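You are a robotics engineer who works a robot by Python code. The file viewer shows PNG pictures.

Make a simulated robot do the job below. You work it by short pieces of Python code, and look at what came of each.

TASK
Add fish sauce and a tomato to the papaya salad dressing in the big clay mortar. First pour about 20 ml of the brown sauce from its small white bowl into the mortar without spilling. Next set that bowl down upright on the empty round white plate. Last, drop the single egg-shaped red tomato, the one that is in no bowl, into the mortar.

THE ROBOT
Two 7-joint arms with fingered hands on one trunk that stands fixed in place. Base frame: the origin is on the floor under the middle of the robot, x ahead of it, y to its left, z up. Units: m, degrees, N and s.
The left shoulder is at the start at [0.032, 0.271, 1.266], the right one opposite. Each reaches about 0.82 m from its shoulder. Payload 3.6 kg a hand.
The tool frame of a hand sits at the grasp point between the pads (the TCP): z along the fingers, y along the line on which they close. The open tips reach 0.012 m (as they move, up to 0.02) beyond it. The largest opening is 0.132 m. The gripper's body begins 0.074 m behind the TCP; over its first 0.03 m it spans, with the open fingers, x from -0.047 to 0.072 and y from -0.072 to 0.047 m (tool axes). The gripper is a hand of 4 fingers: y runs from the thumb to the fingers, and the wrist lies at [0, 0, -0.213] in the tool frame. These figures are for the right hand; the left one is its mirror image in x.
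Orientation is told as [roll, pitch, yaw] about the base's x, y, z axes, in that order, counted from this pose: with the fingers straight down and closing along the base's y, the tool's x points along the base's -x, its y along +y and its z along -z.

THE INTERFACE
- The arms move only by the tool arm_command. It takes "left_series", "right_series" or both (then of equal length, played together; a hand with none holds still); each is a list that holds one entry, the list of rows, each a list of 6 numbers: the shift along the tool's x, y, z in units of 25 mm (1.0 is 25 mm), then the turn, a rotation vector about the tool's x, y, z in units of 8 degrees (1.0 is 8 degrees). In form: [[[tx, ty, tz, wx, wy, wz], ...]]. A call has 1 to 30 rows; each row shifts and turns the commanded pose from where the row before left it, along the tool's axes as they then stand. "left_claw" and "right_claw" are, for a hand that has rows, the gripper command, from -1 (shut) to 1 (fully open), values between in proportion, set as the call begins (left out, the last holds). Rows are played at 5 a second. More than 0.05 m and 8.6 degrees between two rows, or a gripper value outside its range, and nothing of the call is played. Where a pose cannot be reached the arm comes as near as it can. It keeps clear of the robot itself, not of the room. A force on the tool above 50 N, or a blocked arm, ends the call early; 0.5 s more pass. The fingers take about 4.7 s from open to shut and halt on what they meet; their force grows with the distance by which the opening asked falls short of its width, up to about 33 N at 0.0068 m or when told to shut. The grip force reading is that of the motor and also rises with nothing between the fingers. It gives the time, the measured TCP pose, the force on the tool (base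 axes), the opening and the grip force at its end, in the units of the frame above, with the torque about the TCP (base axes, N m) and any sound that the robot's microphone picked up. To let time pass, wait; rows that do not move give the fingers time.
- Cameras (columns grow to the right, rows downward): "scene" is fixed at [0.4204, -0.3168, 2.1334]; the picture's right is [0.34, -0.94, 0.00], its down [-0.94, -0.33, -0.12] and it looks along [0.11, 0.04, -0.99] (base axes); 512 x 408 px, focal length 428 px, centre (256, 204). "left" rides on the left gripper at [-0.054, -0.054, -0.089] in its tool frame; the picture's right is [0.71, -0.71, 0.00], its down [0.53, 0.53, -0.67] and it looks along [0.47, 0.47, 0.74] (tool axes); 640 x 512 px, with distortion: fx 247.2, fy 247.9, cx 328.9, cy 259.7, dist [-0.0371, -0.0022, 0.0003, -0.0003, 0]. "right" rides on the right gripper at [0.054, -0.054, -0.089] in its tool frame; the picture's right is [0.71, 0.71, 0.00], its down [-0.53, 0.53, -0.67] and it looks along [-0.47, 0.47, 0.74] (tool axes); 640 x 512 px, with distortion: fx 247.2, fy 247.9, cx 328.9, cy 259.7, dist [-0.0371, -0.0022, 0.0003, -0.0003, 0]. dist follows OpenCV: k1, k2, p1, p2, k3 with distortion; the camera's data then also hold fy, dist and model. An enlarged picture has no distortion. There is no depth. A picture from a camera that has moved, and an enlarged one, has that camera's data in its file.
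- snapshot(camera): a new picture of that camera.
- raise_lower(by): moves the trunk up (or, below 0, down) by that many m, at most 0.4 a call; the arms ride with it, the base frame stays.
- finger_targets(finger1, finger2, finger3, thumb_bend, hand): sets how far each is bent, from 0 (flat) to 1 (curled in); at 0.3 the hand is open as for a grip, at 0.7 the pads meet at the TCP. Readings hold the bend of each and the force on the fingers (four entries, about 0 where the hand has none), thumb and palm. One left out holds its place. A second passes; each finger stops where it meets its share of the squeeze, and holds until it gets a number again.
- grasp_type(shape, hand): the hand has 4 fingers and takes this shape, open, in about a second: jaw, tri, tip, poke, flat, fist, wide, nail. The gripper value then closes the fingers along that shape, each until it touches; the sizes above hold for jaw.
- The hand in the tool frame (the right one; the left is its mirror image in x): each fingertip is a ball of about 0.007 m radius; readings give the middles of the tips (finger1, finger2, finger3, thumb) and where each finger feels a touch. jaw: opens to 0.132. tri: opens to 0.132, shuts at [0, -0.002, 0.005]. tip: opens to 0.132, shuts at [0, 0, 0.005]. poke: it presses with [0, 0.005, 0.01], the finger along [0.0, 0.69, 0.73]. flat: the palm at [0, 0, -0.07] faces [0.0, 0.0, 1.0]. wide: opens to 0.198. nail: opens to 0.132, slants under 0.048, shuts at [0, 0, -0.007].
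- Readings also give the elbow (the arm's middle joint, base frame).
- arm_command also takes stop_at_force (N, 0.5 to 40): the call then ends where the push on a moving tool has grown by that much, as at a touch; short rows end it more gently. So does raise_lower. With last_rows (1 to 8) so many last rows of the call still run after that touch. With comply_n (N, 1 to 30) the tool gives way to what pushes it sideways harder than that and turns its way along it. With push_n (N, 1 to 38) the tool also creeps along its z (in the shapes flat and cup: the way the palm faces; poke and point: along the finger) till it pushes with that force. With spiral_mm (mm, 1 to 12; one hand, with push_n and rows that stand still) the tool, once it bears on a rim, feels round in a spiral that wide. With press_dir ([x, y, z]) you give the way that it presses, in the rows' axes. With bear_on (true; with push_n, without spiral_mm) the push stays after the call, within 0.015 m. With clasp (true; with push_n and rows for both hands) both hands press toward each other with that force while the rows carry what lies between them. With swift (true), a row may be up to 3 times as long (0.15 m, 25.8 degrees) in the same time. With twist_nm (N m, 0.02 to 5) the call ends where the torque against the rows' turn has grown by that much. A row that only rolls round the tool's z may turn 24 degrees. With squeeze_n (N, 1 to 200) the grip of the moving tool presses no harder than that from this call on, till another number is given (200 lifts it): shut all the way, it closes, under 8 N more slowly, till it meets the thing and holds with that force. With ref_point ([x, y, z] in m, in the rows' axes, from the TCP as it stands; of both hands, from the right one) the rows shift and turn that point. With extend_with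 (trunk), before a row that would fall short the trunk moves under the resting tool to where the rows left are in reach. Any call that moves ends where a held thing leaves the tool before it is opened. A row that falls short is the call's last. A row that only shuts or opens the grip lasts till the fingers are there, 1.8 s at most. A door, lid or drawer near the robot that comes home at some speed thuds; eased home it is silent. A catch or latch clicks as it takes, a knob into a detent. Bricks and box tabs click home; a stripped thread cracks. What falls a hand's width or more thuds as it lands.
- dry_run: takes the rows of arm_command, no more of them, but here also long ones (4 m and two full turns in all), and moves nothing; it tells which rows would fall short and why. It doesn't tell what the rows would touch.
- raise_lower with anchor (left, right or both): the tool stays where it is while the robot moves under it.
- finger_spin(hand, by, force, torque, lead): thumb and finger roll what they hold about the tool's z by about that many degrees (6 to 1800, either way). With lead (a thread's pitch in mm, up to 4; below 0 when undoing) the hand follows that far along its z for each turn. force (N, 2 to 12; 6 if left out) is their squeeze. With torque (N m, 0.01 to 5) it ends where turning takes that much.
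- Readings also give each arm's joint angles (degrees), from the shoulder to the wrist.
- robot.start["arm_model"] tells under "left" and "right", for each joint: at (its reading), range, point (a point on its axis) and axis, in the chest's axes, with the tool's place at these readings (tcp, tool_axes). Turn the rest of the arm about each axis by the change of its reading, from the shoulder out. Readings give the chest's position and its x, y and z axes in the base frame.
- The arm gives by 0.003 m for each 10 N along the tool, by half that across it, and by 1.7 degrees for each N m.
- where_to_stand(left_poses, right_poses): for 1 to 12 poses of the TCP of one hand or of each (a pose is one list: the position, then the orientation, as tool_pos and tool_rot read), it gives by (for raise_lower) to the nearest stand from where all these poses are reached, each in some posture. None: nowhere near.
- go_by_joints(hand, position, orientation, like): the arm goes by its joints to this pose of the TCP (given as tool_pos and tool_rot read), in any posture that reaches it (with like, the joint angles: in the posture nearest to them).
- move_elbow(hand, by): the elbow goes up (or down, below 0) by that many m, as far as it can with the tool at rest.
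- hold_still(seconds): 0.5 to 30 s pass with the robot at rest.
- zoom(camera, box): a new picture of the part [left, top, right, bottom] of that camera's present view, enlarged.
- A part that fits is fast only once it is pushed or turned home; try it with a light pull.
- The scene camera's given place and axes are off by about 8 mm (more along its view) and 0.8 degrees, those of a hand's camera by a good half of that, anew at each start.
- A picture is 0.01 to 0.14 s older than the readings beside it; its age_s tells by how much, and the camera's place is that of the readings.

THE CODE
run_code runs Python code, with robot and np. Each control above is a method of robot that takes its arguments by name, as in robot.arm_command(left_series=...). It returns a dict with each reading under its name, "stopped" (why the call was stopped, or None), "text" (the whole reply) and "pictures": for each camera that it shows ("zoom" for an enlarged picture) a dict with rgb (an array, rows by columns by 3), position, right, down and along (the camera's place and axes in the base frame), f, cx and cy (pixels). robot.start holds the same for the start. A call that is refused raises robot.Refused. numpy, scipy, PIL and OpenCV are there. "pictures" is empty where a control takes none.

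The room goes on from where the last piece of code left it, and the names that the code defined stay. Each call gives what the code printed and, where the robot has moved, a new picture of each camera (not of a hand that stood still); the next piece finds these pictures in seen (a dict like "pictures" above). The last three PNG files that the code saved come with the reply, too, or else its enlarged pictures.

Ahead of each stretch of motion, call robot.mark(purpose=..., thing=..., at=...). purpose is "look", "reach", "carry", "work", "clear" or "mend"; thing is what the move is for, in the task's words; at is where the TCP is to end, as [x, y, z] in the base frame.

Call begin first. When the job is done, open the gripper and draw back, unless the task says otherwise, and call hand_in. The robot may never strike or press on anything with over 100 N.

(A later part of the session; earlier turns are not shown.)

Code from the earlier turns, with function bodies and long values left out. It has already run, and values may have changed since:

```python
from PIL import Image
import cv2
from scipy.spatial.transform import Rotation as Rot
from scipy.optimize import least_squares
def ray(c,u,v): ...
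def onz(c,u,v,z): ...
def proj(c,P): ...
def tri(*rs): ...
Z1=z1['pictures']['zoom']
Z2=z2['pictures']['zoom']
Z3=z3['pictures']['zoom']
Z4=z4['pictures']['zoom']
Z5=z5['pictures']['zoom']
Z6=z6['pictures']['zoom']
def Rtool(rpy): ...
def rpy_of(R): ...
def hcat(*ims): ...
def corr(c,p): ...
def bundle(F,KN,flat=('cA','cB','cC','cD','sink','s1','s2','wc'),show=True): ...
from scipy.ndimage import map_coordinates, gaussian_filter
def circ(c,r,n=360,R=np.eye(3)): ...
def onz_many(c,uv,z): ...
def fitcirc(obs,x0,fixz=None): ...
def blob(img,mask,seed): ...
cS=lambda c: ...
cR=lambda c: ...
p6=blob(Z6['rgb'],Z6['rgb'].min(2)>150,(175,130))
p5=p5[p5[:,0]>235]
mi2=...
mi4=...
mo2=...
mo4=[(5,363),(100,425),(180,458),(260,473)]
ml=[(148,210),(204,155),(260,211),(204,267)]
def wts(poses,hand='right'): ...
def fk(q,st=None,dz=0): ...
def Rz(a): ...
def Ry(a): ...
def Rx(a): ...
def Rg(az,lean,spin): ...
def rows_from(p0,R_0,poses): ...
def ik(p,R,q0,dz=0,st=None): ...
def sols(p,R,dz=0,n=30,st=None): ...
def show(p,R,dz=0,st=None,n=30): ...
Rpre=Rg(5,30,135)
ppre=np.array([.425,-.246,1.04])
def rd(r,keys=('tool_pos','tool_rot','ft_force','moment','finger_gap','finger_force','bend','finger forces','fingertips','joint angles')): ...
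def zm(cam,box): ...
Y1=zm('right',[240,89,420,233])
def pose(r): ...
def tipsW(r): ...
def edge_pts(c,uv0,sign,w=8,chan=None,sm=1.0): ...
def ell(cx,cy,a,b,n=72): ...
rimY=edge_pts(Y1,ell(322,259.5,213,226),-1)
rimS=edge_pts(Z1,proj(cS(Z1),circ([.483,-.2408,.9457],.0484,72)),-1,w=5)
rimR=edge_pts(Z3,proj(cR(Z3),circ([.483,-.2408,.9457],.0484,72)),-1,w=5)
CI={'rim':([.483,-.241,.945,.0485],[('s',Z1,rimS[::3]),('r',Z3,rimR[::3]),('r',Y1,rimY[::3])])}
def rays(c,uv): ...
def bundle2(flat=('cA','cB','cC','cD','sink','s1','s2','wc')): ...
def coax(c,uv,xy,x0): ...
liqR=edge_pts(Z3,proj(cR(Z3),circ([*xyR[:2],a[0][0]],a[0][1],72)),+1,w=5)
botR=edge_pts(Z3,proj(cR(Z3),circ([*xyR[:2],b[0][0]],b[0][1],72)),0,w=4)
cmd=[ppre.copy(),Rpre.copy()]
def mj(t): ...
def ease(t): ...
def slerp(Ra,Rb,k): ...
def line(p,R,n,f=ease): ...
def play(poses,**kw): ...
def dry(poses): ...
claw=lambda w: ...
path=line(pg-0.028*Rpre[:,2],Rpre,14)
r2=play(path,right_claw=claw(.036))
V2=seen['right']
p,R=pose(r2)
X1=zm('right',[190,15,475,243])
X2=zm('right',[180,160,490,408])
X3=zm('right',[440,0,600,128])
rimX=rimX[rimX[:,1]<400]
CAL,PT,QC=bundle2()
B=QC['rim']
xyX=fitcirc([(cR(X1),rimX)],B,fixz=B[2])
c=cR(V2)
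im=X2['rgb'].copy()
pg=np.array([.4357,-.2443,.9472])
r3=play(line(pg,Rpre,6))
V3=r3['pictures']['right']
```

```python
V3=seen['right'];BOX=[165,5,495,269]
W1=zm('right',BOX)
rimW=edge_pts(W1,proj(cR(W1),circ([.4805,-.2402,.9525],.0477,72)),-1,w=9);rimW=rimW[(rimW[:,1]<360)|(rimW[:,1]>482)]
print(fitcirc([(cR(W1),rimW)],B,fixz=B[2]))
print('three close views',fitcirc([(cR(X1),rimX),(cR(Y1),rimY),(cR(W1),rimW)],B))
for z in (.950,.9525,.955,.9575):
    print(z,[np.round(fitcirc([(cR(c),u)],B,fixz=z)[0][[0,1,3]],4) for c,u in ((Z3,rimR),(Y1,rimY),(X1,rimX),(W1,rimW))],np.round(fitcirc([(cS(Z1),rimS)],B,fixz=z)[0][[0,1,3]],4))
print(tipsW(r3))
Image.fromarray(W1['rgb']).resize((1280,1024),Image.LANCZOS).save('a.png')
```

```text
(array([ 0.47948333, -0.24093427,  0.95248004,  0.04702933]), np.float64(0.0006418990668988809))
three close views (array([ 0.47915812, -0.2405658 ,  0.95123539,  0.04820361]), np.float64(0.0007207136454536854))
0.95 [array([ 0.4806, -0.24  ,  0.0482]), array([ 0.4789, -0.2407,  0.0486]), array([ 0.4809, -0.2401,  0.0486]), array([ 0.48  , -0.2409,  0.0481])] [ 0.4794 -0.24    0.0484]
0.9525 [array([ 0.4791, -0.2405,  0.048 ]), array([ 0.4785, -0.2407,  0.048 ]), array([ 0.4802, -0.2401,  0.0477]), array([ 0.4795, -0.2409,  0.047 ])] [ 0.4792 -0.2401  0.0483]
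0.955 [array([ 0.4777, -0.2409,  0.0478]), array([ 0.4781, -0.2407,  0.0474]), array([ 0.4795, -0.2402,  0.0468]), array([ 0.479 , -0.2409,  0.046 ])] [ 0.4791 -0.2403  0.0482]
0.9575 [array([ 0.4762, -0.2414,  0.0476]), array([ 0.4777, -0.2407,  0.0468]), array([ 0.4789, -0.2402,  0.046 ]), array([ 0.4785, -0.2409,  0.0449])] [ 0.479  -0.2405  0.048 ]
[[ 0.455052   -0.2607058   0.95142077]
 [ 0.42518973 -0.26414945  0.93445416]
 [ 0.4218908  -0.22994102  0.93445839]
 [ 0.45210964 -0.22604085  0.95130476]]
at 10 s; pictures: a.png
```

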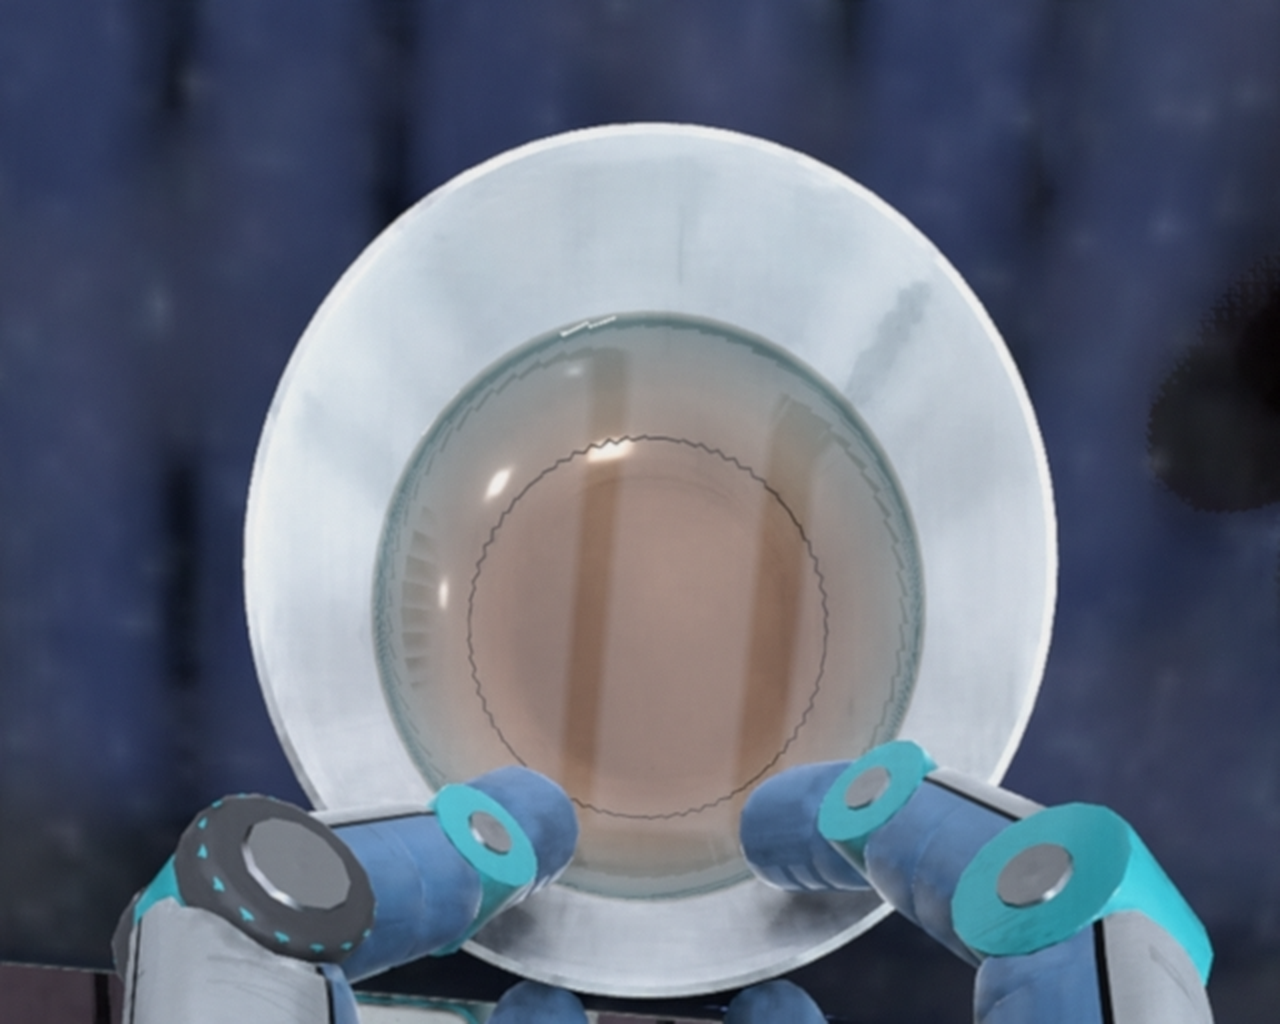

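```python
r4=play([(pg,Rpre)]*2,right_claw=-1)
print(r4['text'])
```

```text
t 11.9 stopped: None
  tool_pos [0.4362, -0.2454, 0.9467]
  tool_rot [-22.1, 20.5, 135.9]
  ft_force [0.3, 0.1, 0.7]
  moment [-0.03, 0.03, 0.0]
  finger_gap 0.0041
  finger_force 33.1
  bend [0.71, 0.69, 0.69, 0.68]
  finger forces [37.6, 33.1, 32.0, 0.1, 35.5, 0.1]
  fingertips [[0.0061, 0.0001, 0.0049], [0.0, 0.0096, 0.0049], [-0.0082, 0.0001, 0.0054], [0.0004, -0.0066, 0.0041]]
  joint angles [43.0, 60.9, -54.9, 129.0, -139.0, 80.4, 23.5]
  cmd [ 0.4357 -0.2443  0.9472] [-22.2  20.7 135.9]
clock: 11.9
left_tool_pos: [0.2908, -0.0257, 1.4613]
left_tool_rot: [0.0, -0.1, -0.1]
left_ft_force: [-0.2, 1.0, 0.2]
left_mean force: [0.08, -0.14, -0.08]
left_moment: [0.01, 0.0, 0.04]
left_finger_gap: 0.1318
left_finger_force: 0.0
left_shape: jaw
left_bend: [0.3, 0.3, 0.3, 0.3]
left_finger forces: [0.0, 0.0, 0.0, 0.1, 0.1, 0.0]
left_fingertips: [[-0.0732, 0.0002, 0.0046], [0.0004, 0.0731, 0.0052], [0.073, 0.0006, 0.0051], [0.0004, -0.0726, 0.0048]]
left_joint angles: [150.9, 25.0, -86.8, 51.0, -32.2, 115.1, -20.7]
left_elbow: [0.1835, 0.2018, 1.5316]
right_tool_pos: [0.4362, -0.2454, 0.9467]
right_tool_rot: [-22.1, 20.5, 135.9]
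right_ft_force: [0.3, 0.1, 0.7]
right_mean force: [0.19, 0.03, 0.24]
right_moment: [-0.03, 0.03, 0.0]
right_finger_gap: 0.0041
right_finger_force: 33.1
right_shape: jaw
right_bend: [0.71, 0.69, 0.69, 0.68]
right_finger forces: [37.6, 33.1, 32.0, 0.1, 35.5, 0.1]
right_fingertips: [[0.0061, 0.0001, 0.0049], [0.0, 0.0096, 0.0049], [-0.0082, 0.0001, 0.0054], [0.0004, -0.0066, 0.0041]]
right_touch: [[0.0034, 0.0026, 0.0079], [0.0021, 0.0064, 0.0076], [-0.0062, -0.002, 0.0082], [-0.0017, -0.004, 0.0041]]
right_joint angles: [43.0, 60.9, -54.9, 129.0, -139.0, 80.4, 23.5]
right_elbow: [0.2133, -0.5162, 1.1374]
right joints allow a turn about the tool's z of: [190.0, -260.0]
trunk travel left (down, up): [-0.506, 0.17]
chest position: [0.0031, -0.0002, 1.2284]
chest axes: [[1.0, 0.0, -0.0099], [0.0, 1.0, 0.0001], [0.0099, -0.0001, 1.0]]
at 12 s; pictures: scene, right
```

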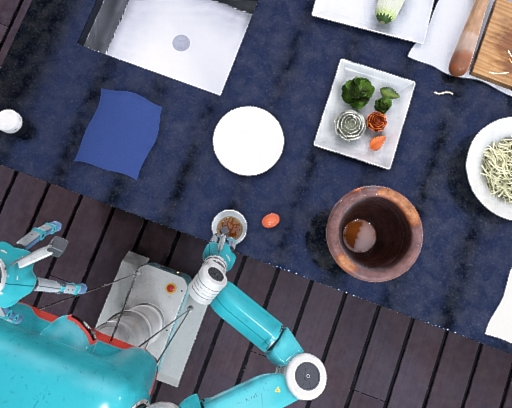

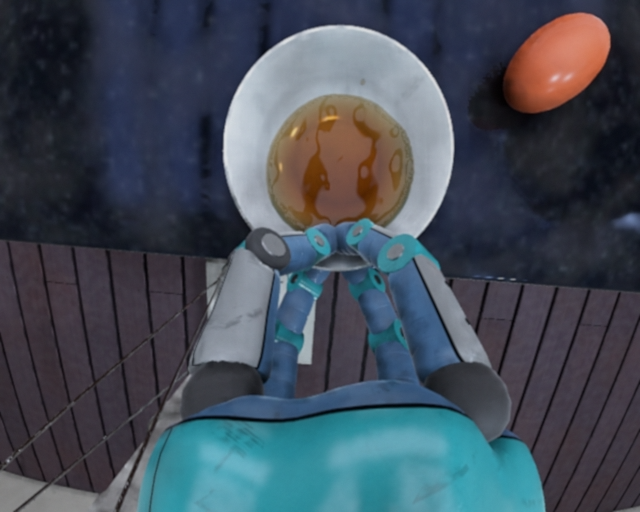

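```python
RB=0.0481
def Rn(a): return Rot.from_rotvec([a[0],a[1],0]).as_matrix()
def occl(c,uv):
    # pixel -> plain hand camera pixel; mask the fingers
    x=(uv[:,0]-c['cx'])/c['f']*247.2+328.9;y=(uv[:,1]-c['cy'])/c['f']*247.9+259.7
    return (y>222)&~((abs(x-337)<12)&(y>262))
def fitbowl(c,x0,ws=(14,7,4),show=True):
    cc=cR(c);x=np.array(x0,float)
    for w in ws:
        uv=edge_pts(c,proj(cc,circ(x[:3],RB,180,Rn(x[3:]))),-1,w=w);uv=uv[~occl(c,uv)]
        D=rays(cc,uv)
        def f(x):
            n=Rn(x[3:])[:,2];W=cc['position']+D*(((x[:3]-cc['position'])@n)/(D@n))[:,None]
            return np.linalg.norm(W-x[:3],axis=1)-RB
        o=least_squares(f,x,loss='cauchy',f_scale=w*3e-5,x_scale=[.001]*3+[.02]*2);x=o.x
    if show: print('bowl c',np.round(x[:3],4),'n',np.round(Rn(x[3:])[:,2],3),'tilt',round(np.degrees(np.linalg.norm(x[3:])),1),'res',np.median(np.abs(o.fun)).round(6),len(uv))
    return x
x3=fitbowl(W1,[.4795,-.2409,.951,0,0])
W2=zm('right',BOX);x4=fitbowl(W2,[.478,-.243,.954,0,-.05])
Image.fromarray(W2['rgb']).resize((1280,1024),Image.LANCZOS).save('a.png')
S4=zm('scene',[190,196,270,260]);Image.fromarray(S4['rgb']).resize((1024,816),Image.LANCZOS).save('b.png')
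```

```text
bowl c [ 0.4798 -0.2411  0.9496] n [-0.005  0.001  1.   ] tilt 0.3 res 6e-06 132
bowl c [ 0.4757 -0.244   0.9541] n [-0.103 -0.034  0.994] tilt 6.2 res 2e-06 121
at 13 s; pictures: a.png, b.png
```

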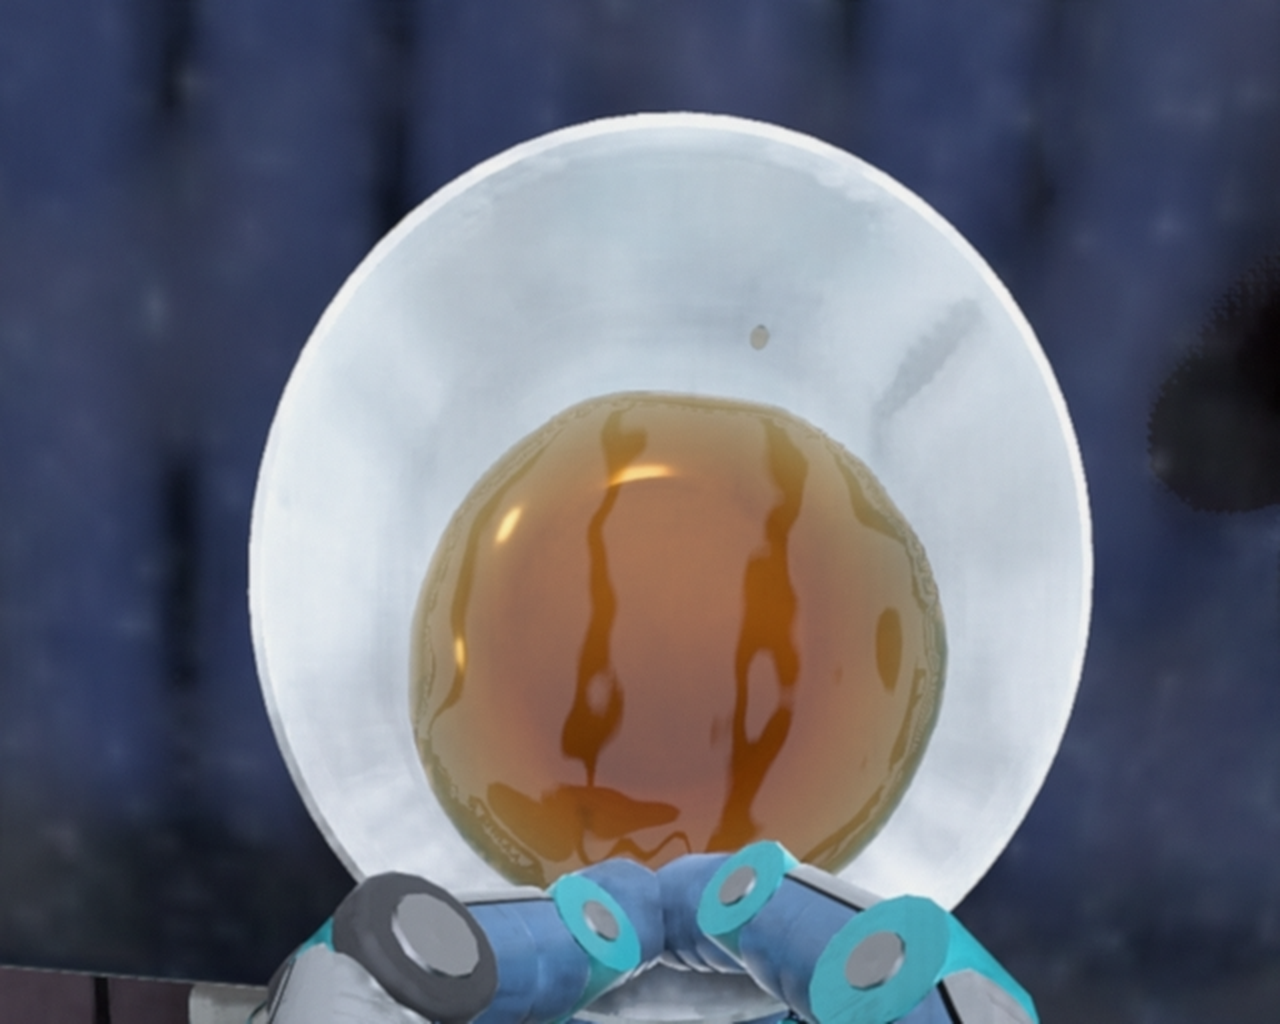

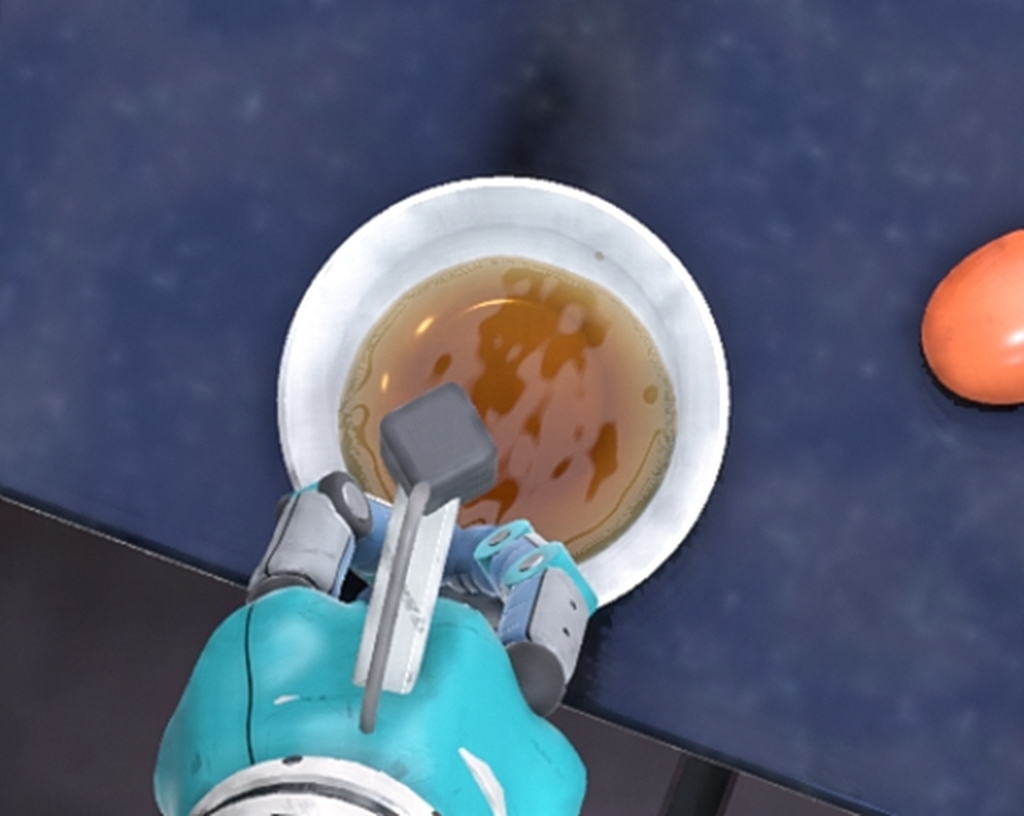

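```python
print('plate',fitcirc([(cS(Z6),p6[::5]),(cR(Z5),p5[::5])],[.7,-.2,.92,.1]))
print('mortar inner',fitcirc([(cS(Z2),mi2),(cR(Z4),mi4)],[.55,-.57,1.12,.08]))
print('mortar outer',fitcirc([(cS(Z2),mo2),(cR(Z4),mo4)],[.55,-.57,1.12,.11]))
for z in (.98,.99,1.0): print('mortar liquid',fitcirc([(cS(Z2),ml)],[.55,-.57,1.12,.04],fixz=z))
M0=zm('scene',[320,203,400,267])
def inhand(x,r):
    p,R=pose(r);return R.T@(x[:3]-p),R.T@Rn(x[3:])[:,2]
bc,bn=inhand(x4,r4);print(bc,bn)
def level(R,bn):
    n=R@bn;a=np.cross(n,[0,0,1]);return Rot.from_rotvec(a/np.linalg.norm(a)*np.arccos(n[2])).as_matrix()@R
Rlev=level(Rpre,bn);print(Rlev[:,2],Rlev@bc)
def tiltR(dirdeg,ang):
    d=np.radians(dirdeg);return Rot.from_rotvec(np.array([-np.sin(d),np.cos(d),0])*np.radians(ang)).as_matrix()
M=np.array([.572,-.578]);qn=np.array(r4['right_joint angles'])
for yaw in (-20,-33,-45):
  for rel in (-90,-65,65,90):
    Rm=Rz(yaw)@Rlev;az=np.degrees(np.arctan2(*(Rm@bc)[[1,0]]));d=az+rel
    u=np.array([np.cos(np.radians(d)),np.sin(np.radians(d))])
    out=[]
    for ang in (0,42):
        Rt=tiltR(d,ang)@Rm;c=np.r_[M-0.025*u-[.008,-.005],1.18 if ang==0 else 1.165]
        q,e=ik(c-Rt@bc,Rt,np.array([75,75,-50,80,-110,90,-10.]));out.append((np.round(q).astype(int).tolist(),round(float(e),1)))
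    print(yaw,rel,out)
```

```text
plate (array([ 0.72682308, -0.20572768,  0.93506744,  0.09933411]), np.float64(0.0005793562768264525))
mortar inner (array([ 0.574215  , -0.57843959,  1.12125738,  0.08409557]), np.float64(0.0032191677719475634))
mortar outer (array([ 0.57179803, -0.5765387 ,  1.1300086 ,  0.11208087]), np.float64(0.001695606328816456))
mortar liquid (array([ 0.5736199 , -0.57940663,  0.98      ,  0.04400107]), np.float64(0.00010362799089492404))
mortar liquid (array([ 0.57230552, -0.57715178,  0.99      ,  0.04361524]), np.float64(0.00010271930696766375))
mortar liquid (array([ 0.57099115, -0.57489692,  1.        ,  0.0432294 ]), np.float64(0.00010181062387260591))
[ 0.02818541 -0.02540324  0.01317841] [ 0.30145168 -0.26802116 -0.91503636]
[ 0.40312585  0.01407144 -0.91503636] [0.04000175 0.00165319 0.00324642]
-20 -90 [([67, 84, -46, 83, -98, 86, -16], 0.0), ([36, 80, -11, 71, -71, 76, -26], 0.0)]
-20 -65 [([66, 87, -46, 86, -96, 86, -15], 0.0), ([60, 75, -28, 50, -72, 99, -29], 0.0)]
-20 65 [([64, 91, -46, 82, -93, 83, -22], 0.0), ([81, 72, -66, 72, -120, 112, -30], 0.0)]
-20 90 [([64, 88, -46, 79, -94, 84, -24], 0.0), ([73, 80, -64, 90, -130, 101, -19], 0.0)]
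-33 -90 [([70, 80, -48, 82, -104, 91, -2], 0.0), ([36, 89, -23, 82, -70, 58, -9], 0.0)]
-33 -65 [([69, 82, -48, 85, -103, 91, 0], 0.0), ([54, 80, -28, 63, -70, 87, -12], 0.0)]
-33 65 [([66, 89, -48, 85, -99, 87, -5], 0.0), ([88, 67, -77, 62, -114, 114, -20], 0.0)]
-33 90 [([67, 87, -48, 82, -100, 88, -7], 0.0), ([77, 73, -66, 82, -129, 110, -11], 0.0)]
-45 -90 [([73, 76, -50, 78, -108, 96, 10], 0.0), ([49, 96, -43, 90, -76, 46, 11], 0.0)]
-45 -65 [([72, 77, -49, 82, -108, 96, 12], 0.0), ([53, 84, -32, 72, -72, 76, 3], 0.0)]
-45 65 [([68, 85, -48, 86, -104, 93, 10], 0.0), ([95, 60, -90, 49, -104, 114, -13], 0.0)]
-45 90 [([69, 84, -49, 83, -104, 93, 8], 0.0), ([84, 67, -75, 72, -125, 114, -3], 0.0)]
at 13 s; pictures: 153_zoom.png
```

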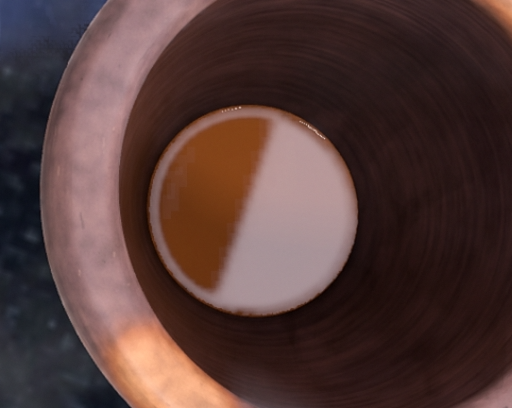

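```python
def bez(P,n,f=ease):
    from math import comb
    P=np.array(P,float);m=len(P)-1;t=np.linspace(0,1,600)
    C=sum(comb(m,i)*(t**i*(1-t)**(m-i))[:,None]*P[i] for i in range(m+1))
    L=np.r_[0,np.cumsum(np.linalg.norm(np.diff(C,axis=0),axis=1))];ks=[f(i/n) for i in range(1,n+1)]
    return [np.array([np.interp(k*L[-1],L,C[:,j]) for j in range(3)]) for k in ks],ks
c0=cmd[0]+cmd[1]@bc
cM=np.array([.570,-.552,1.192])
Cs,ks=bez([c0,c0+[.01,0,.22],[.50,-.30,1.205],cM],30)
path=[]
for i,(c,k) in enumerate(zip(Cs,ks)):
    Rk=Rz(-33*ease(k))@slerp(Rpre,Rlev,ease(min(1,(i+1)/7)))
    path.append((c-Rk@bc,Rk))
print(min((c[2]-.036-1.133) for c in Cs if np.linalg.norm(c[:2]-M)<.114+.06))
print(np.round([p for p,_ in path[:6]],4))
t=robot.dry_run(right_series=[rows_from(cmd[0],cmd[1],path)])['text'];print(t)
if t.startswith('every'):
    robot.mark(purpose='carry',thing='small white bowl of brown sauce',at=path[-1][0].tolist())
    r5=play(path)
```

```text
0.02299999999999991
[[ 0.4357 -0.2443  0.9487]
 [ 0.4358 -0.2443  0.9533]
 [ 0.436  -0.2444  0.9608]
 [ 0.4363 -0.2445  0.9709]
 [ 0.4368 -0.2447  0.9834]
 [ 0.4375 -0.245   0.9979]]
every row is in reach
right fingertips at the last pose, as now bent (base frame): [[0.539, -0.538, 1.186], [0.529, -0.536, 1.182], [0.535, -0.526, 1.182], [0.542, -0.531, 1.187]]
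t 19.2 stopped: None
  tool_pos [0.5353, -0.5318, 1.1886]
  tool_rot [-16.4, 17.7, 104.9]
  ft_force [-0.4, -0.9, -1.0]
  moment [0.03, 0.08, 0.03]
  finger_gap 0.004
  finger_force 32.7
  bend [0.71, 0.69, 0.7, 0.68]
  finger forces [37.9, 33.3, 31.8, 0.0, 36.0, 0.1]
  fingertips [[0.0061, 0.0001, 0.0049], [0.0, 0.0096, 0.0049], [-0.0082, 0.0001, 0.0054], [0.0004, -0.0066, 0.0041]]
  joint angles [68.3, 80.4, -42.9, 82.3, -104.7, 94.0, -2.7]
  cmd [ 0.5356 -0.5316  1.1888] [-16.3  17.5 104.8]
at 19 s; pictures: scene, right
```

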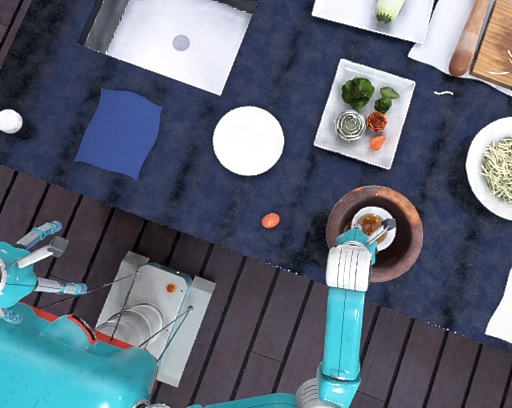

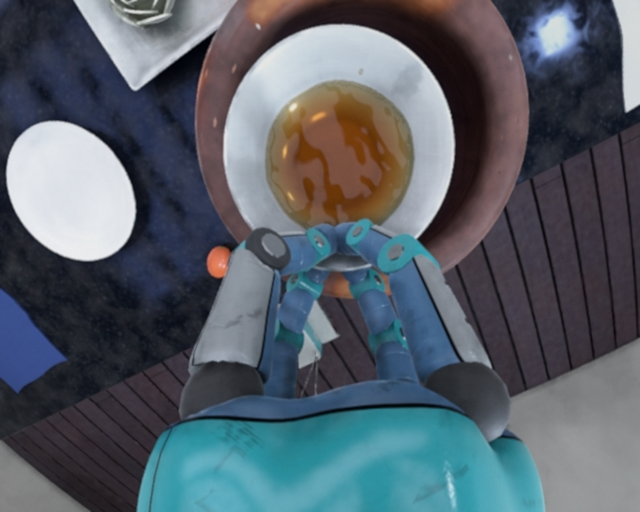

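```python
V5=seen['right']
def guess(r):
    p,R=pose(r);n=R@bn;a=np.cross([0,0,1],n);a=a/np.linalg.norm(a)*np.arccos(n[2]);return np.r_[p+R@bc,a[:2]]
h1=robot.hold_still(seconds=8);print(h1['right_mean force'],h1['left_mean force'],h1['right_moment'])
h2=robot.hold_still(seconds=8);print(h2['right_mean force'],h2['left_mean force'],h2['right_moment'])
W5=zm('right',BOX);x5=fitbowl(W5,guess(r5));print(inhand(x5,h2))
Image.fromarray(W5['rgb']).resize((1280,1024),Image.LANCZOS).save('a.png')
S5=zm('scene',[315,185,435,281]);Image.fromarray(S5['rgb']).resize((1024,816),Image.LANCZOS).save('b.png')
P5=zm('right',[0,100,250,300]);Image.fromarray(P5['rgb']).save('c.png')
```

```text
[-0.01, 0.09, -1.27] [0.01, 0.09, -0.05] [0.05, 0.07, 0.02]
[-0.02, 0.01, -1.09] [-0.01, 0.05, -0.04] [0.01, 0.04, 0.01]
bowl c [ 0.5696 -0.5536  1.1932] n [-0.011 -0.006  1.   ] tilt 0.7 res 3e-06 121
(array([ 0.02986374, -0.02508382,  0.01242613]), array([ 0.30672823, -0.25656761, -0.9165647 ]))
at 36 s; pictures: scene, a.png, b.png, c.png
```

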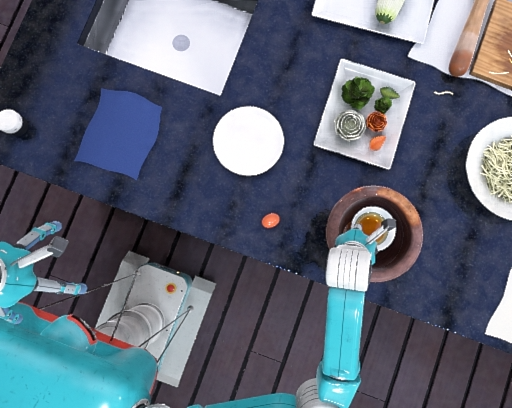

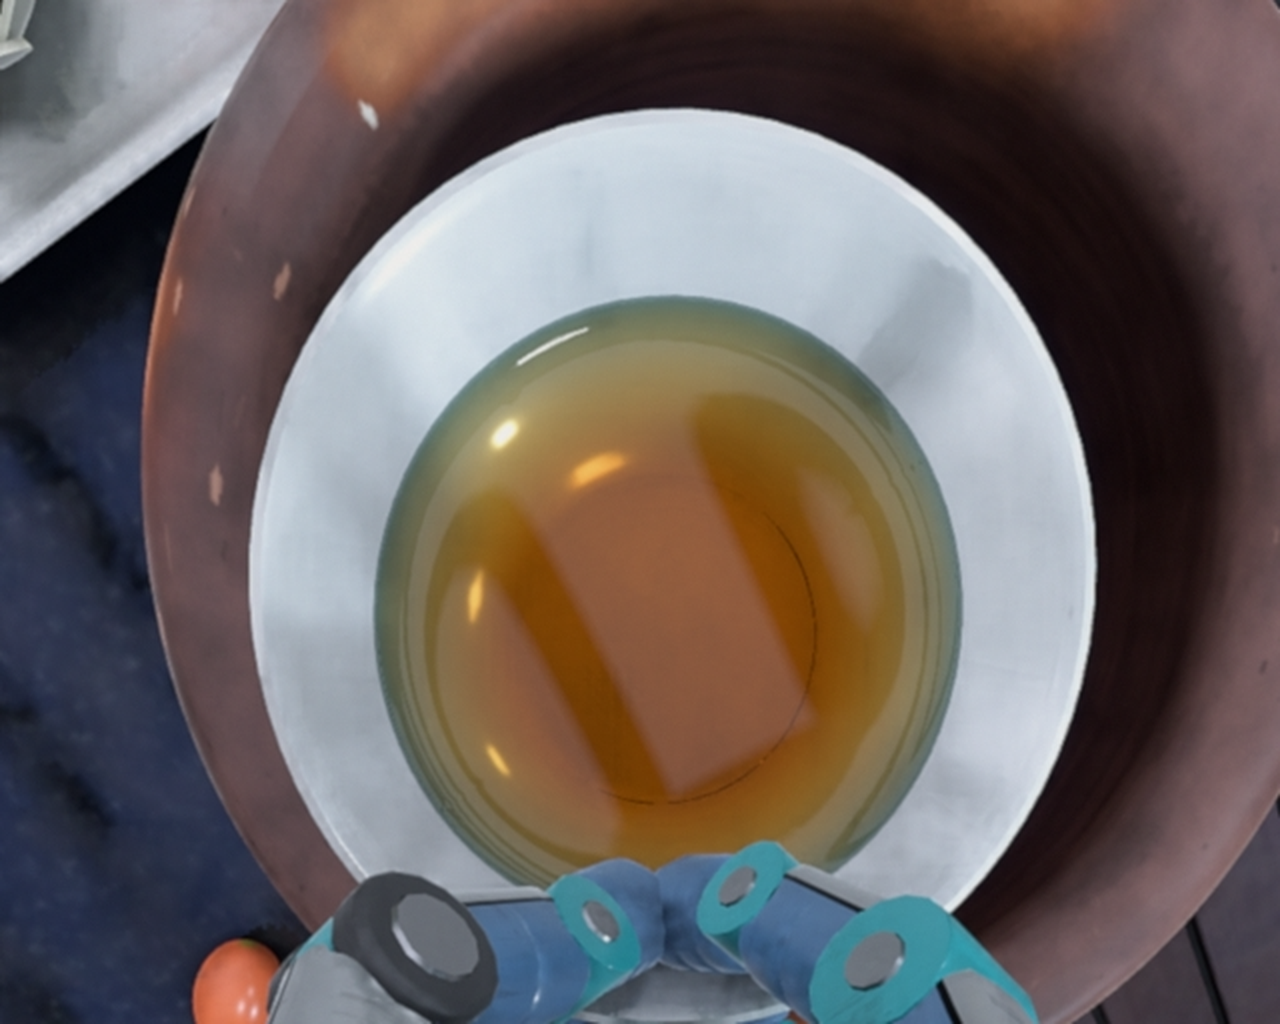

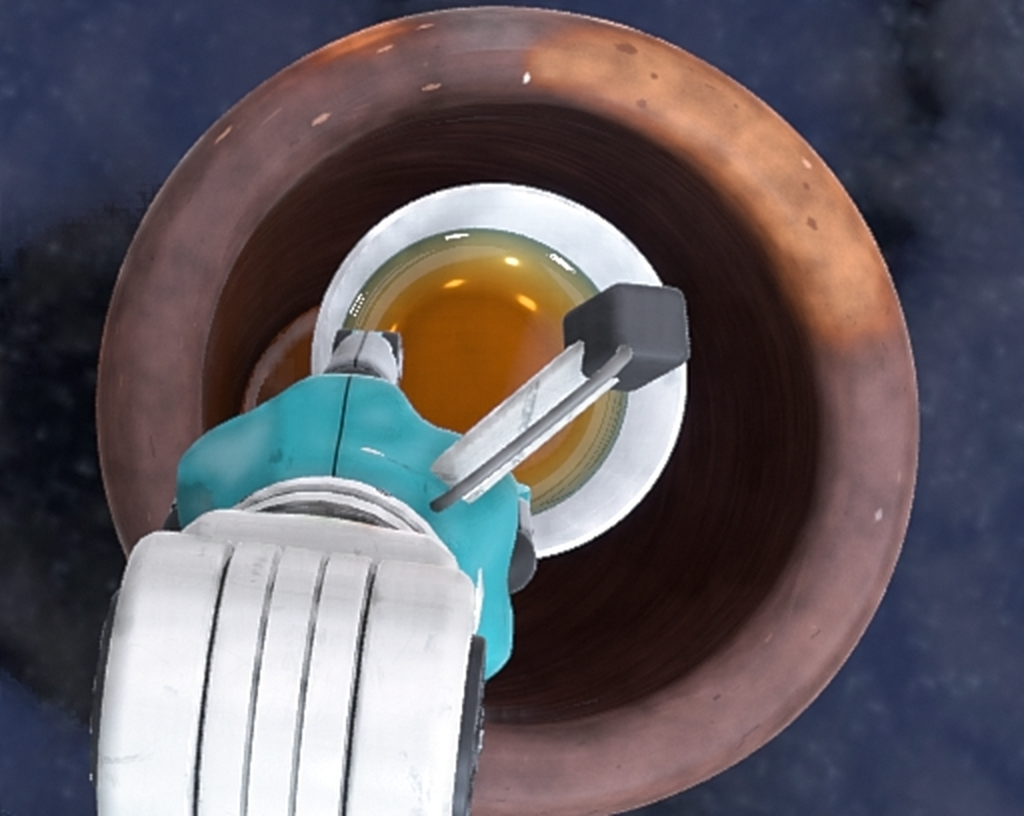

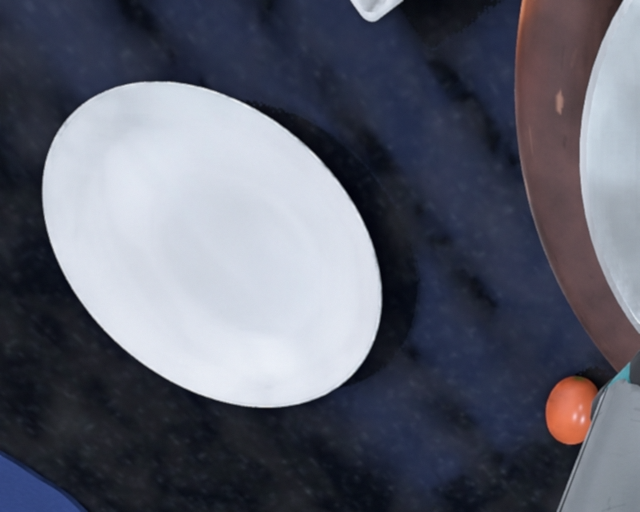

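```python
bc,bn=inhand(x5,h2)
def bcam(c,x):
    cc=cR(c);Rb=Rn(x[3:]);d=dict(cc);d['position']=Rb.T@(cc['position']-x[:3])
    for k in('right','down','along'):d[k]=Rb.T@cc[k]
    return d
xY=fitbowl({**Y1},[.479,-.2407,.951,0,0]);xX=fitbowl(X1,[.480,-.2402,.951,0,0])
def refr(c,uv,zl,n,x0):
    D=rays(c,uv);D/=np.linalg.norm(D,axis=1)[:,None];S=c['position']+D*((zl-c['position'][2])/D[:,2])[:,None]
    T=D.copy();T[:,:2]/=n;T[:,2]=-np.sqrt(1-(T[:,:2]**2).sum(1))
    def f(x):
        W=S+T*((x[0]-zl)/T[:,2])[:,None];return np.linalg.norm(W[:,:2],axis=1)-x[1]
    o=least_squares(f,x0,loss='cauchy',f_scale=2e-4,x_scale=.01);return np.round(o.x,4),round(float(np.median(np.abs(o.fun))),5)
for c,x in ((Y1,xY),(X1,xX),(W1,x3)):
    b=bcam(c,x);uv=edge_pts(c,proj(b,circ([0,0,-.0157],.0376,90)),1,w=6);uv=uv[uv[:,1]<(370 if c is W1 else 500)]
    l=coax(b,uv,[0,0],[-.015,.037])
    uv=edge_pts(c,proj(b,circ([0,0,-.023],.0257,90)),0,w=6);uv=uv[uv[:,1]<(370 if c is W1 else 500)]
    print(l,[refr(b,uv,l[0][0],n,[-.025,.025]) for n in (1,1.34)])
b=bcam(W5,x5);uv=edge_pts(W5,ell(334,302,146,154,90),1,w=8);uv=uv[uv[:,1]<410]
l5=coax(b,uv,[0,0],[-.015,.037]);print('now',l5)
print([refr(b,np.array([(815,630),(780,525),(660,803),(760,765),(600,793),(800,705),(805,572)])/2,l5[0][0],n,[-.025,.025]) for n in (1,1.34)])
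b=bcam(Z3,np.r_[fitcirc([(cR(Z3),rimR)],B,fixz=.9517)[0][:3],0,0])
print('far view',coax(b,liqR,[0,0],[-.015,.037]),[refr(b,botR,-.0157,n,[-.025,.025]) for n in (1,1.34)])
g=W1['rgb'].astype(float).mean(2);hp=gaussian_filter(g,1.5)-gaussian_filter(g,10)
g2=W2['rgb'].astype(float).mean(2);hp2=gaussian_filter(g2,1.5)-gaussian_filter(g2,10)
Image.fromarray(np.clip(128+np.hstack([hp,hp2])*18,0,255).astype(np.uint8)).resize((1920,768)).save('a.png')
# mortar specks
for a,b_ in (((527,77),(369,115)),((431,87),(282,280)),((321,119),(216,485))):
    print(tri(ray(cS(S5),a[0]/2,a[1]/2),ray(cR(W5),b_[0]/2,b_[1]/2)))
pp=blob(P5['rgb'],P5['rgb'].min(2)>140,(200,250))
print('plate',fitcirc([(cS(Z6),p6[::5]),(cR(Z5),p5[::5]),(cR(P5),pp[::8])],[.7,-.2,.92,.1]))
mo5=[(196,115),(203,60),(225,15),(200,170),(222,220),(529,110),(520,55),(500,12),(520,175),(490,230),(455,265)]
print('mortar outer',fitcirc([(cS(Z2),mo2),(cR(V5),mo5)],[.55,-.57,1.12,.11]))
```

```text
bowl c [ 0.4785 -0.2406  0.952 ] n [-0.005  0.002  1.   ] tilt 0.3 res 1e-06 160
bowl c [ 0.4805 -0.2401  0.9514] n [0.001 0.003 1.   ] tilt 0.2 res 1.1e-05 160
(array([-0.0157,  0.0376]), 4e-05) [(array([-0.0229,  0.0257]), 8e-05), (array([-0.0255,  0.0257]), 8e-05)]
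(array([-0.0156,  0.0375]), 6e-05) [(array([-0.0229,  0.0257]), 8e-05), (array([-0.0256,  0.0257]), 7e-05)]
(array([-0.016 ,  0.0376]), 3e-05) [(array([-0.0227,  0.0256]), 0.0001), (array([-0.0253,  0.0256]), 0.0001)]
now (array([-0.0121,  0.0373]), 0.00014)
[(array([-0.0248,  0.0217]), 0.00016), (array([-0.0295,  0.0218]), 0.00016)]
far view (array([-0.0159,  0.0374]), 0.00019) [(array([-0.0236,  0.0259]), 0.00011), (array([-0.027 ,  0.0259]), 0.0001)]
(array([ 0.66121028, -0.55199   ,  1.12720526]), [np.float64(0.0007432192175249751), np.float64(0.0007432192175247947)])
(array([ 0.64872186, -0.5276559 ,  1.12932947]), [np.float64(0.0006326635528833431), np.float64(0.0006326635528835507)])
(array([ 0.62880076, -0.50150466,  1.13247448]), [np.float64(0.0007770387649980524), np.float64(0.0007770387649979053)])
plate (array([ 0.72595292, -0.20588765,  0.93577524,  0.09936226]), np.float64(0.0006746950396781802))
mortar outer (array([ 0.57226586, -0.57913223,  1.12307193,  0.11343058]), np.float64(0.0013223177674591374))
at 36 s; pictures: a.png
```

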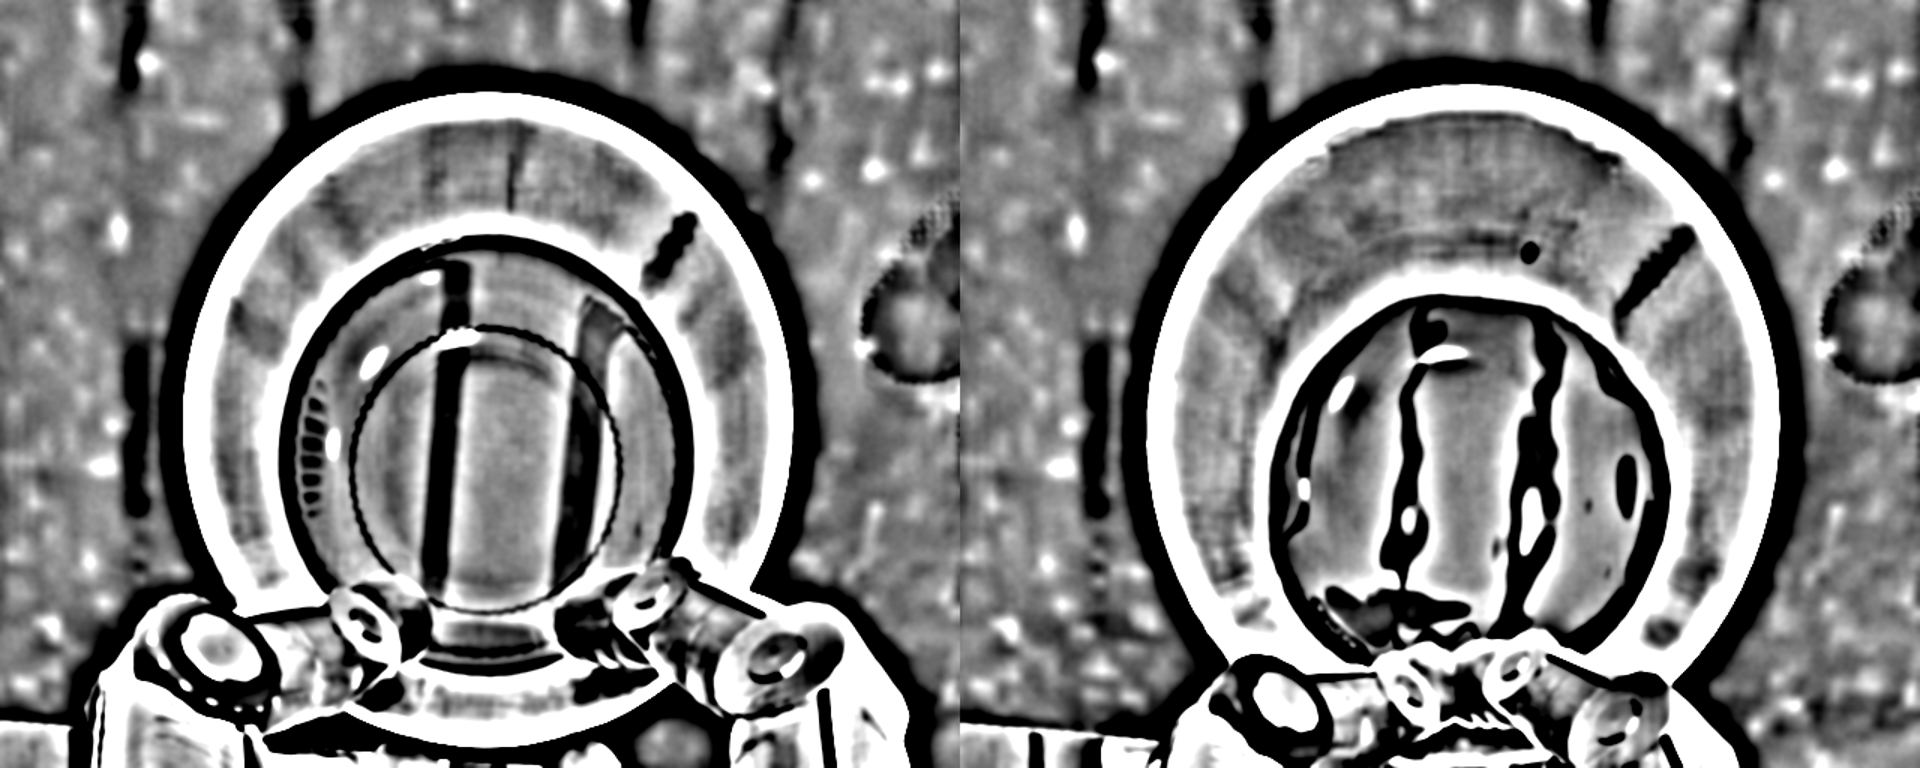

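```python
def freecirc(b,uv,r,x0):
    D=rays(b,uv)
    def f(x):
        n=Rn(x[3:])[:,2];W=b['position']+D*(((x[:3]-b['position'])@n)/(D@n))[:,None]
        return np.linalg.norm(W-x[:3],axis=1)-r
    o=least_squares(f,x0,loss='cauchy',f_scale=1e-4,x_scale=[.001]*3+[.02]*2);return np.round(o.x,4),np.median(np.abs(o.fun))
b=bcam(W5,x5);uv=edge_pts(W5,ell(334,302,146,154,180),1,w=8);uv=uv[uv[:,1]<425]
print(b['position'])
for r_ in (.037,.038,.039,.04):print(r_,freecirc(b,uv,r_,[0,0,-.014,0,0]))
im=cv2.resize(W5['rgb'],(1280,1024))
for (z,r_),col in zip(((-.0157,.0376),(0,.047)),((255,0,0),(0,0,255))):
    for u in proj(b,circ([0,0,z],r_,120)):cv2.circle(im,tuple(map(int,u*2+.5)),1,col,-1)
Image.fromarray(im).save('a.png')
from scipy.interpolate import PchipInterpolator as PI
gx,gy=np.meshgrid(*[np.arange(-.048,.048,.0003)]*2);gr=np.hypot(gx,gy);msk=gr<.047;gx,gy,gr=gx[msk],gy[msk],gr[msk]
def mk(pr):
    pr=np.array(pr);return PI(pr[:,0],pr[:,1])
def vol(f,z0,t=0): return np.clip(z0+np.tan(np.radians(t))*gx-f(gr),0,None).sum()*.0003**2*1e6
for pr in ([(0,-.028),(.02,-.0278),(.0257,-.0256),(.0376,-.0157),(.047,0)],[(0,-.030),(.0217,-.0295),(.0257,-.027),(.0376,-.0157),(.047,0)]):
    f=mk(pr);print('V',[(z,round(vol(f,z),1)) for z in(-.0121,-.014,-.0157,-.018,-.02,-.022)])
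    print([(t,round(vol(f,-.047*np.tan(np.radians(t)),t),1),round(vol(f,.002-.047*np.tan(np.radians(t)),t),1)) for t in range(12,42,3)])
```

```text
[-0.00035525  0.01043302  0.10918507]
0.037 (array([-0.0001,  0.0004, -0.0109, -0.0182,  0.0123]), np.float64(1.8629347435867444e-05))
0.038 (array([-0.0001,  0.0001, -0.0141, -0.0182,  0.0123]), np.float64(1.913453637088225e-05))
0.039 (array([-0.0001, -0.0002, -0.0174, -0.0182,  0.0123]), np.float64(1.9639620733254842e-05))
0.04 (array([-0.0001, -0.0004, -0.0206, -0.0182,  0.0124]), np.float64(2.0144776014984628e-05))
V [(-0.0121, np.float64(54.2)), (-0.014, np.float64(44.8)), (-0.0157, np.float64(36.9)), (-0.018, np.float64(27.3)), (-0.02, np.float64(19.8)), (-0.022, np.float64(13.2))]
[(12, np.float64(68.5), np.float64(79.7)), (15, np.float64(56.6), np.float64(67.0)), (18, np.float64(46.0), np.float64(55.6)), (21, np.float64(36.7), np.float64(45.3)), (24, np.float64(28.6), np.float64(36.2)), (27, np.float64(22.0), np.float64(28.5)), (30, np.float64(16.8), np.float64(22.3)), (33, np.float64(12.7), np.float64(17.3)), (36, np.float64(9.4), np.float64(13.2)), (39, np.float64(6.8), np.float64(9.9))]
V [(-0.0121, np.float64(59.3)), (-0.014, np.float64(49.9)), (-0.0157, np.float64(42.1)), (-0.018, np.float64(32.4)), (-0.02, np.float64(24.8)), (-0.022, np.float64(18.1))]
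[(12, np.float64(73.5), np.float64(84.7)), (15, np.float64(61.7), np.float64(72.1)), (18, np.float64(50.9), np.float64(60.5)), (21, np.float64(41.3), np.float64(50.0)), (24, np.float64(32.7), np.float64(40.6)), (27, np.float64(25.4), np.float64(32.3)), (30, np.float64(19.5), np.float64(25.4)), (33, np.float64(14.8), np.float64(19.7)), (36, np.float64(11.0), np.float64(15.1)), (39, np.float64(7.9), np.float64(11.4))]
at 36 s; pictures: a.png
```

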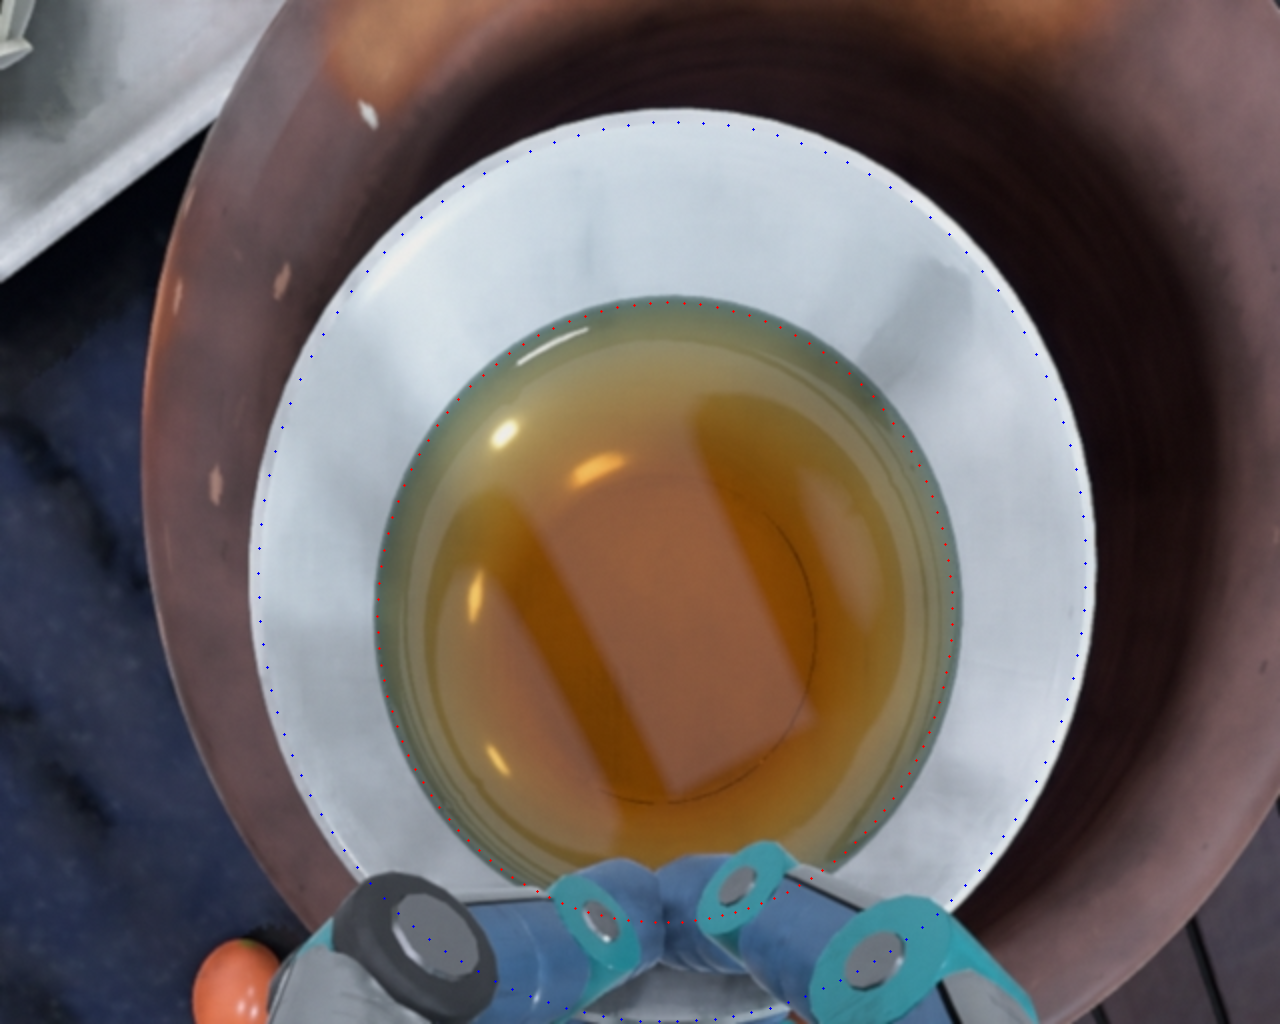

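```python
Rstart=cmd[1].copy();cstart=cmd[0]+cmd[1]@bc
RmL=level(Rstart,bn);DIR=-100;cP=np.array([.573,-.552,1.157])
def pourpose(a,c=None):
    R=tiltR(DIR,a)@RmL;return ((cP if c is None else c)-R@bc,R)
ang=PI([0,1,2,6,11,17,24,25],[0,.6,2.2,11,19,23.5,26.8,27])
path=[]
for i in range(1,26):
    k=ease(min(1,i/12));R=tiltR(DIR,float(ang(i)))@slerp(Rstart,RmL,k);path.append((cstart+k*(cP-cstart)-R@bc,R))
t=robot.dry_run(right_series=[rows_from(cmd[0],cmd[1],path+[pourpose(35),pourpose(42)])])['text'];print(t)
LOG=[]
def look(r,name='a.png'):
    c=zm('right',BOX);x=fitbowl(c,guess(r));LOG.append((c,x));Image.fromarray(c['rgb']).resize((1280,1024),Image.LANCZOS).save(name);return c,x
if t.startswith('every'):
    robot.mark(purpose='work',thing='pour brown sauce from the small white bowl into the mortar',at=pourpose(31)[0].tolist())
    r6=play(path);look(r6)
    Image.fromarray(zm('scene',[315,185,435,281])['rgb']).resize((1024,816),Image.LANCZOS).save('b.png')
```

```text
every row is in reach
right fingertips at the last pose, as now bent (base frame): [[0.542, -0.534, 1.159], [0.533, -0.53, 1.156], [0.539, -0.522, 1.163], [0.546, -0.529, 1.164]]
t 41.4 stopped: None
  tool_pos [0.5394, -0.5301, 1.1605]
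  tool_rot [-26.8, -6.9, 104.1]
  ft_force [0.9, 0.3, -2.2]
  moment [0.03, 0.04, 0.01]
  finger_gap 0.004
  finger_force 32.7
  bend [0.71, 0.69, 0.7, 0.68]
  finger forces [37.9, 33.5, 31.3, 0.0, 36.7, 0.1]
  fingertips [[0.0061, 0.0001, 0.0049], [0.0, 0.0096, 0.0049], [-0.0082, 0.0001, 0.0054], [0.0004, -0.0066, 0.0041]]
  joint angles [56.5, 81.8, -33.3, 72.1, -82.7, 83.5, -8.3]
  cmd [ 0.5387 -0.5299  1.1603] [-26.8  -6.8 103.9]
bowl c [ 0.5746 -0.5539  1.1585] n [-0.099 -0.454  0.886] tilt 27.7 res 8e-06 120
at 44 s; pictures: scene, right, a.png, b.png
```

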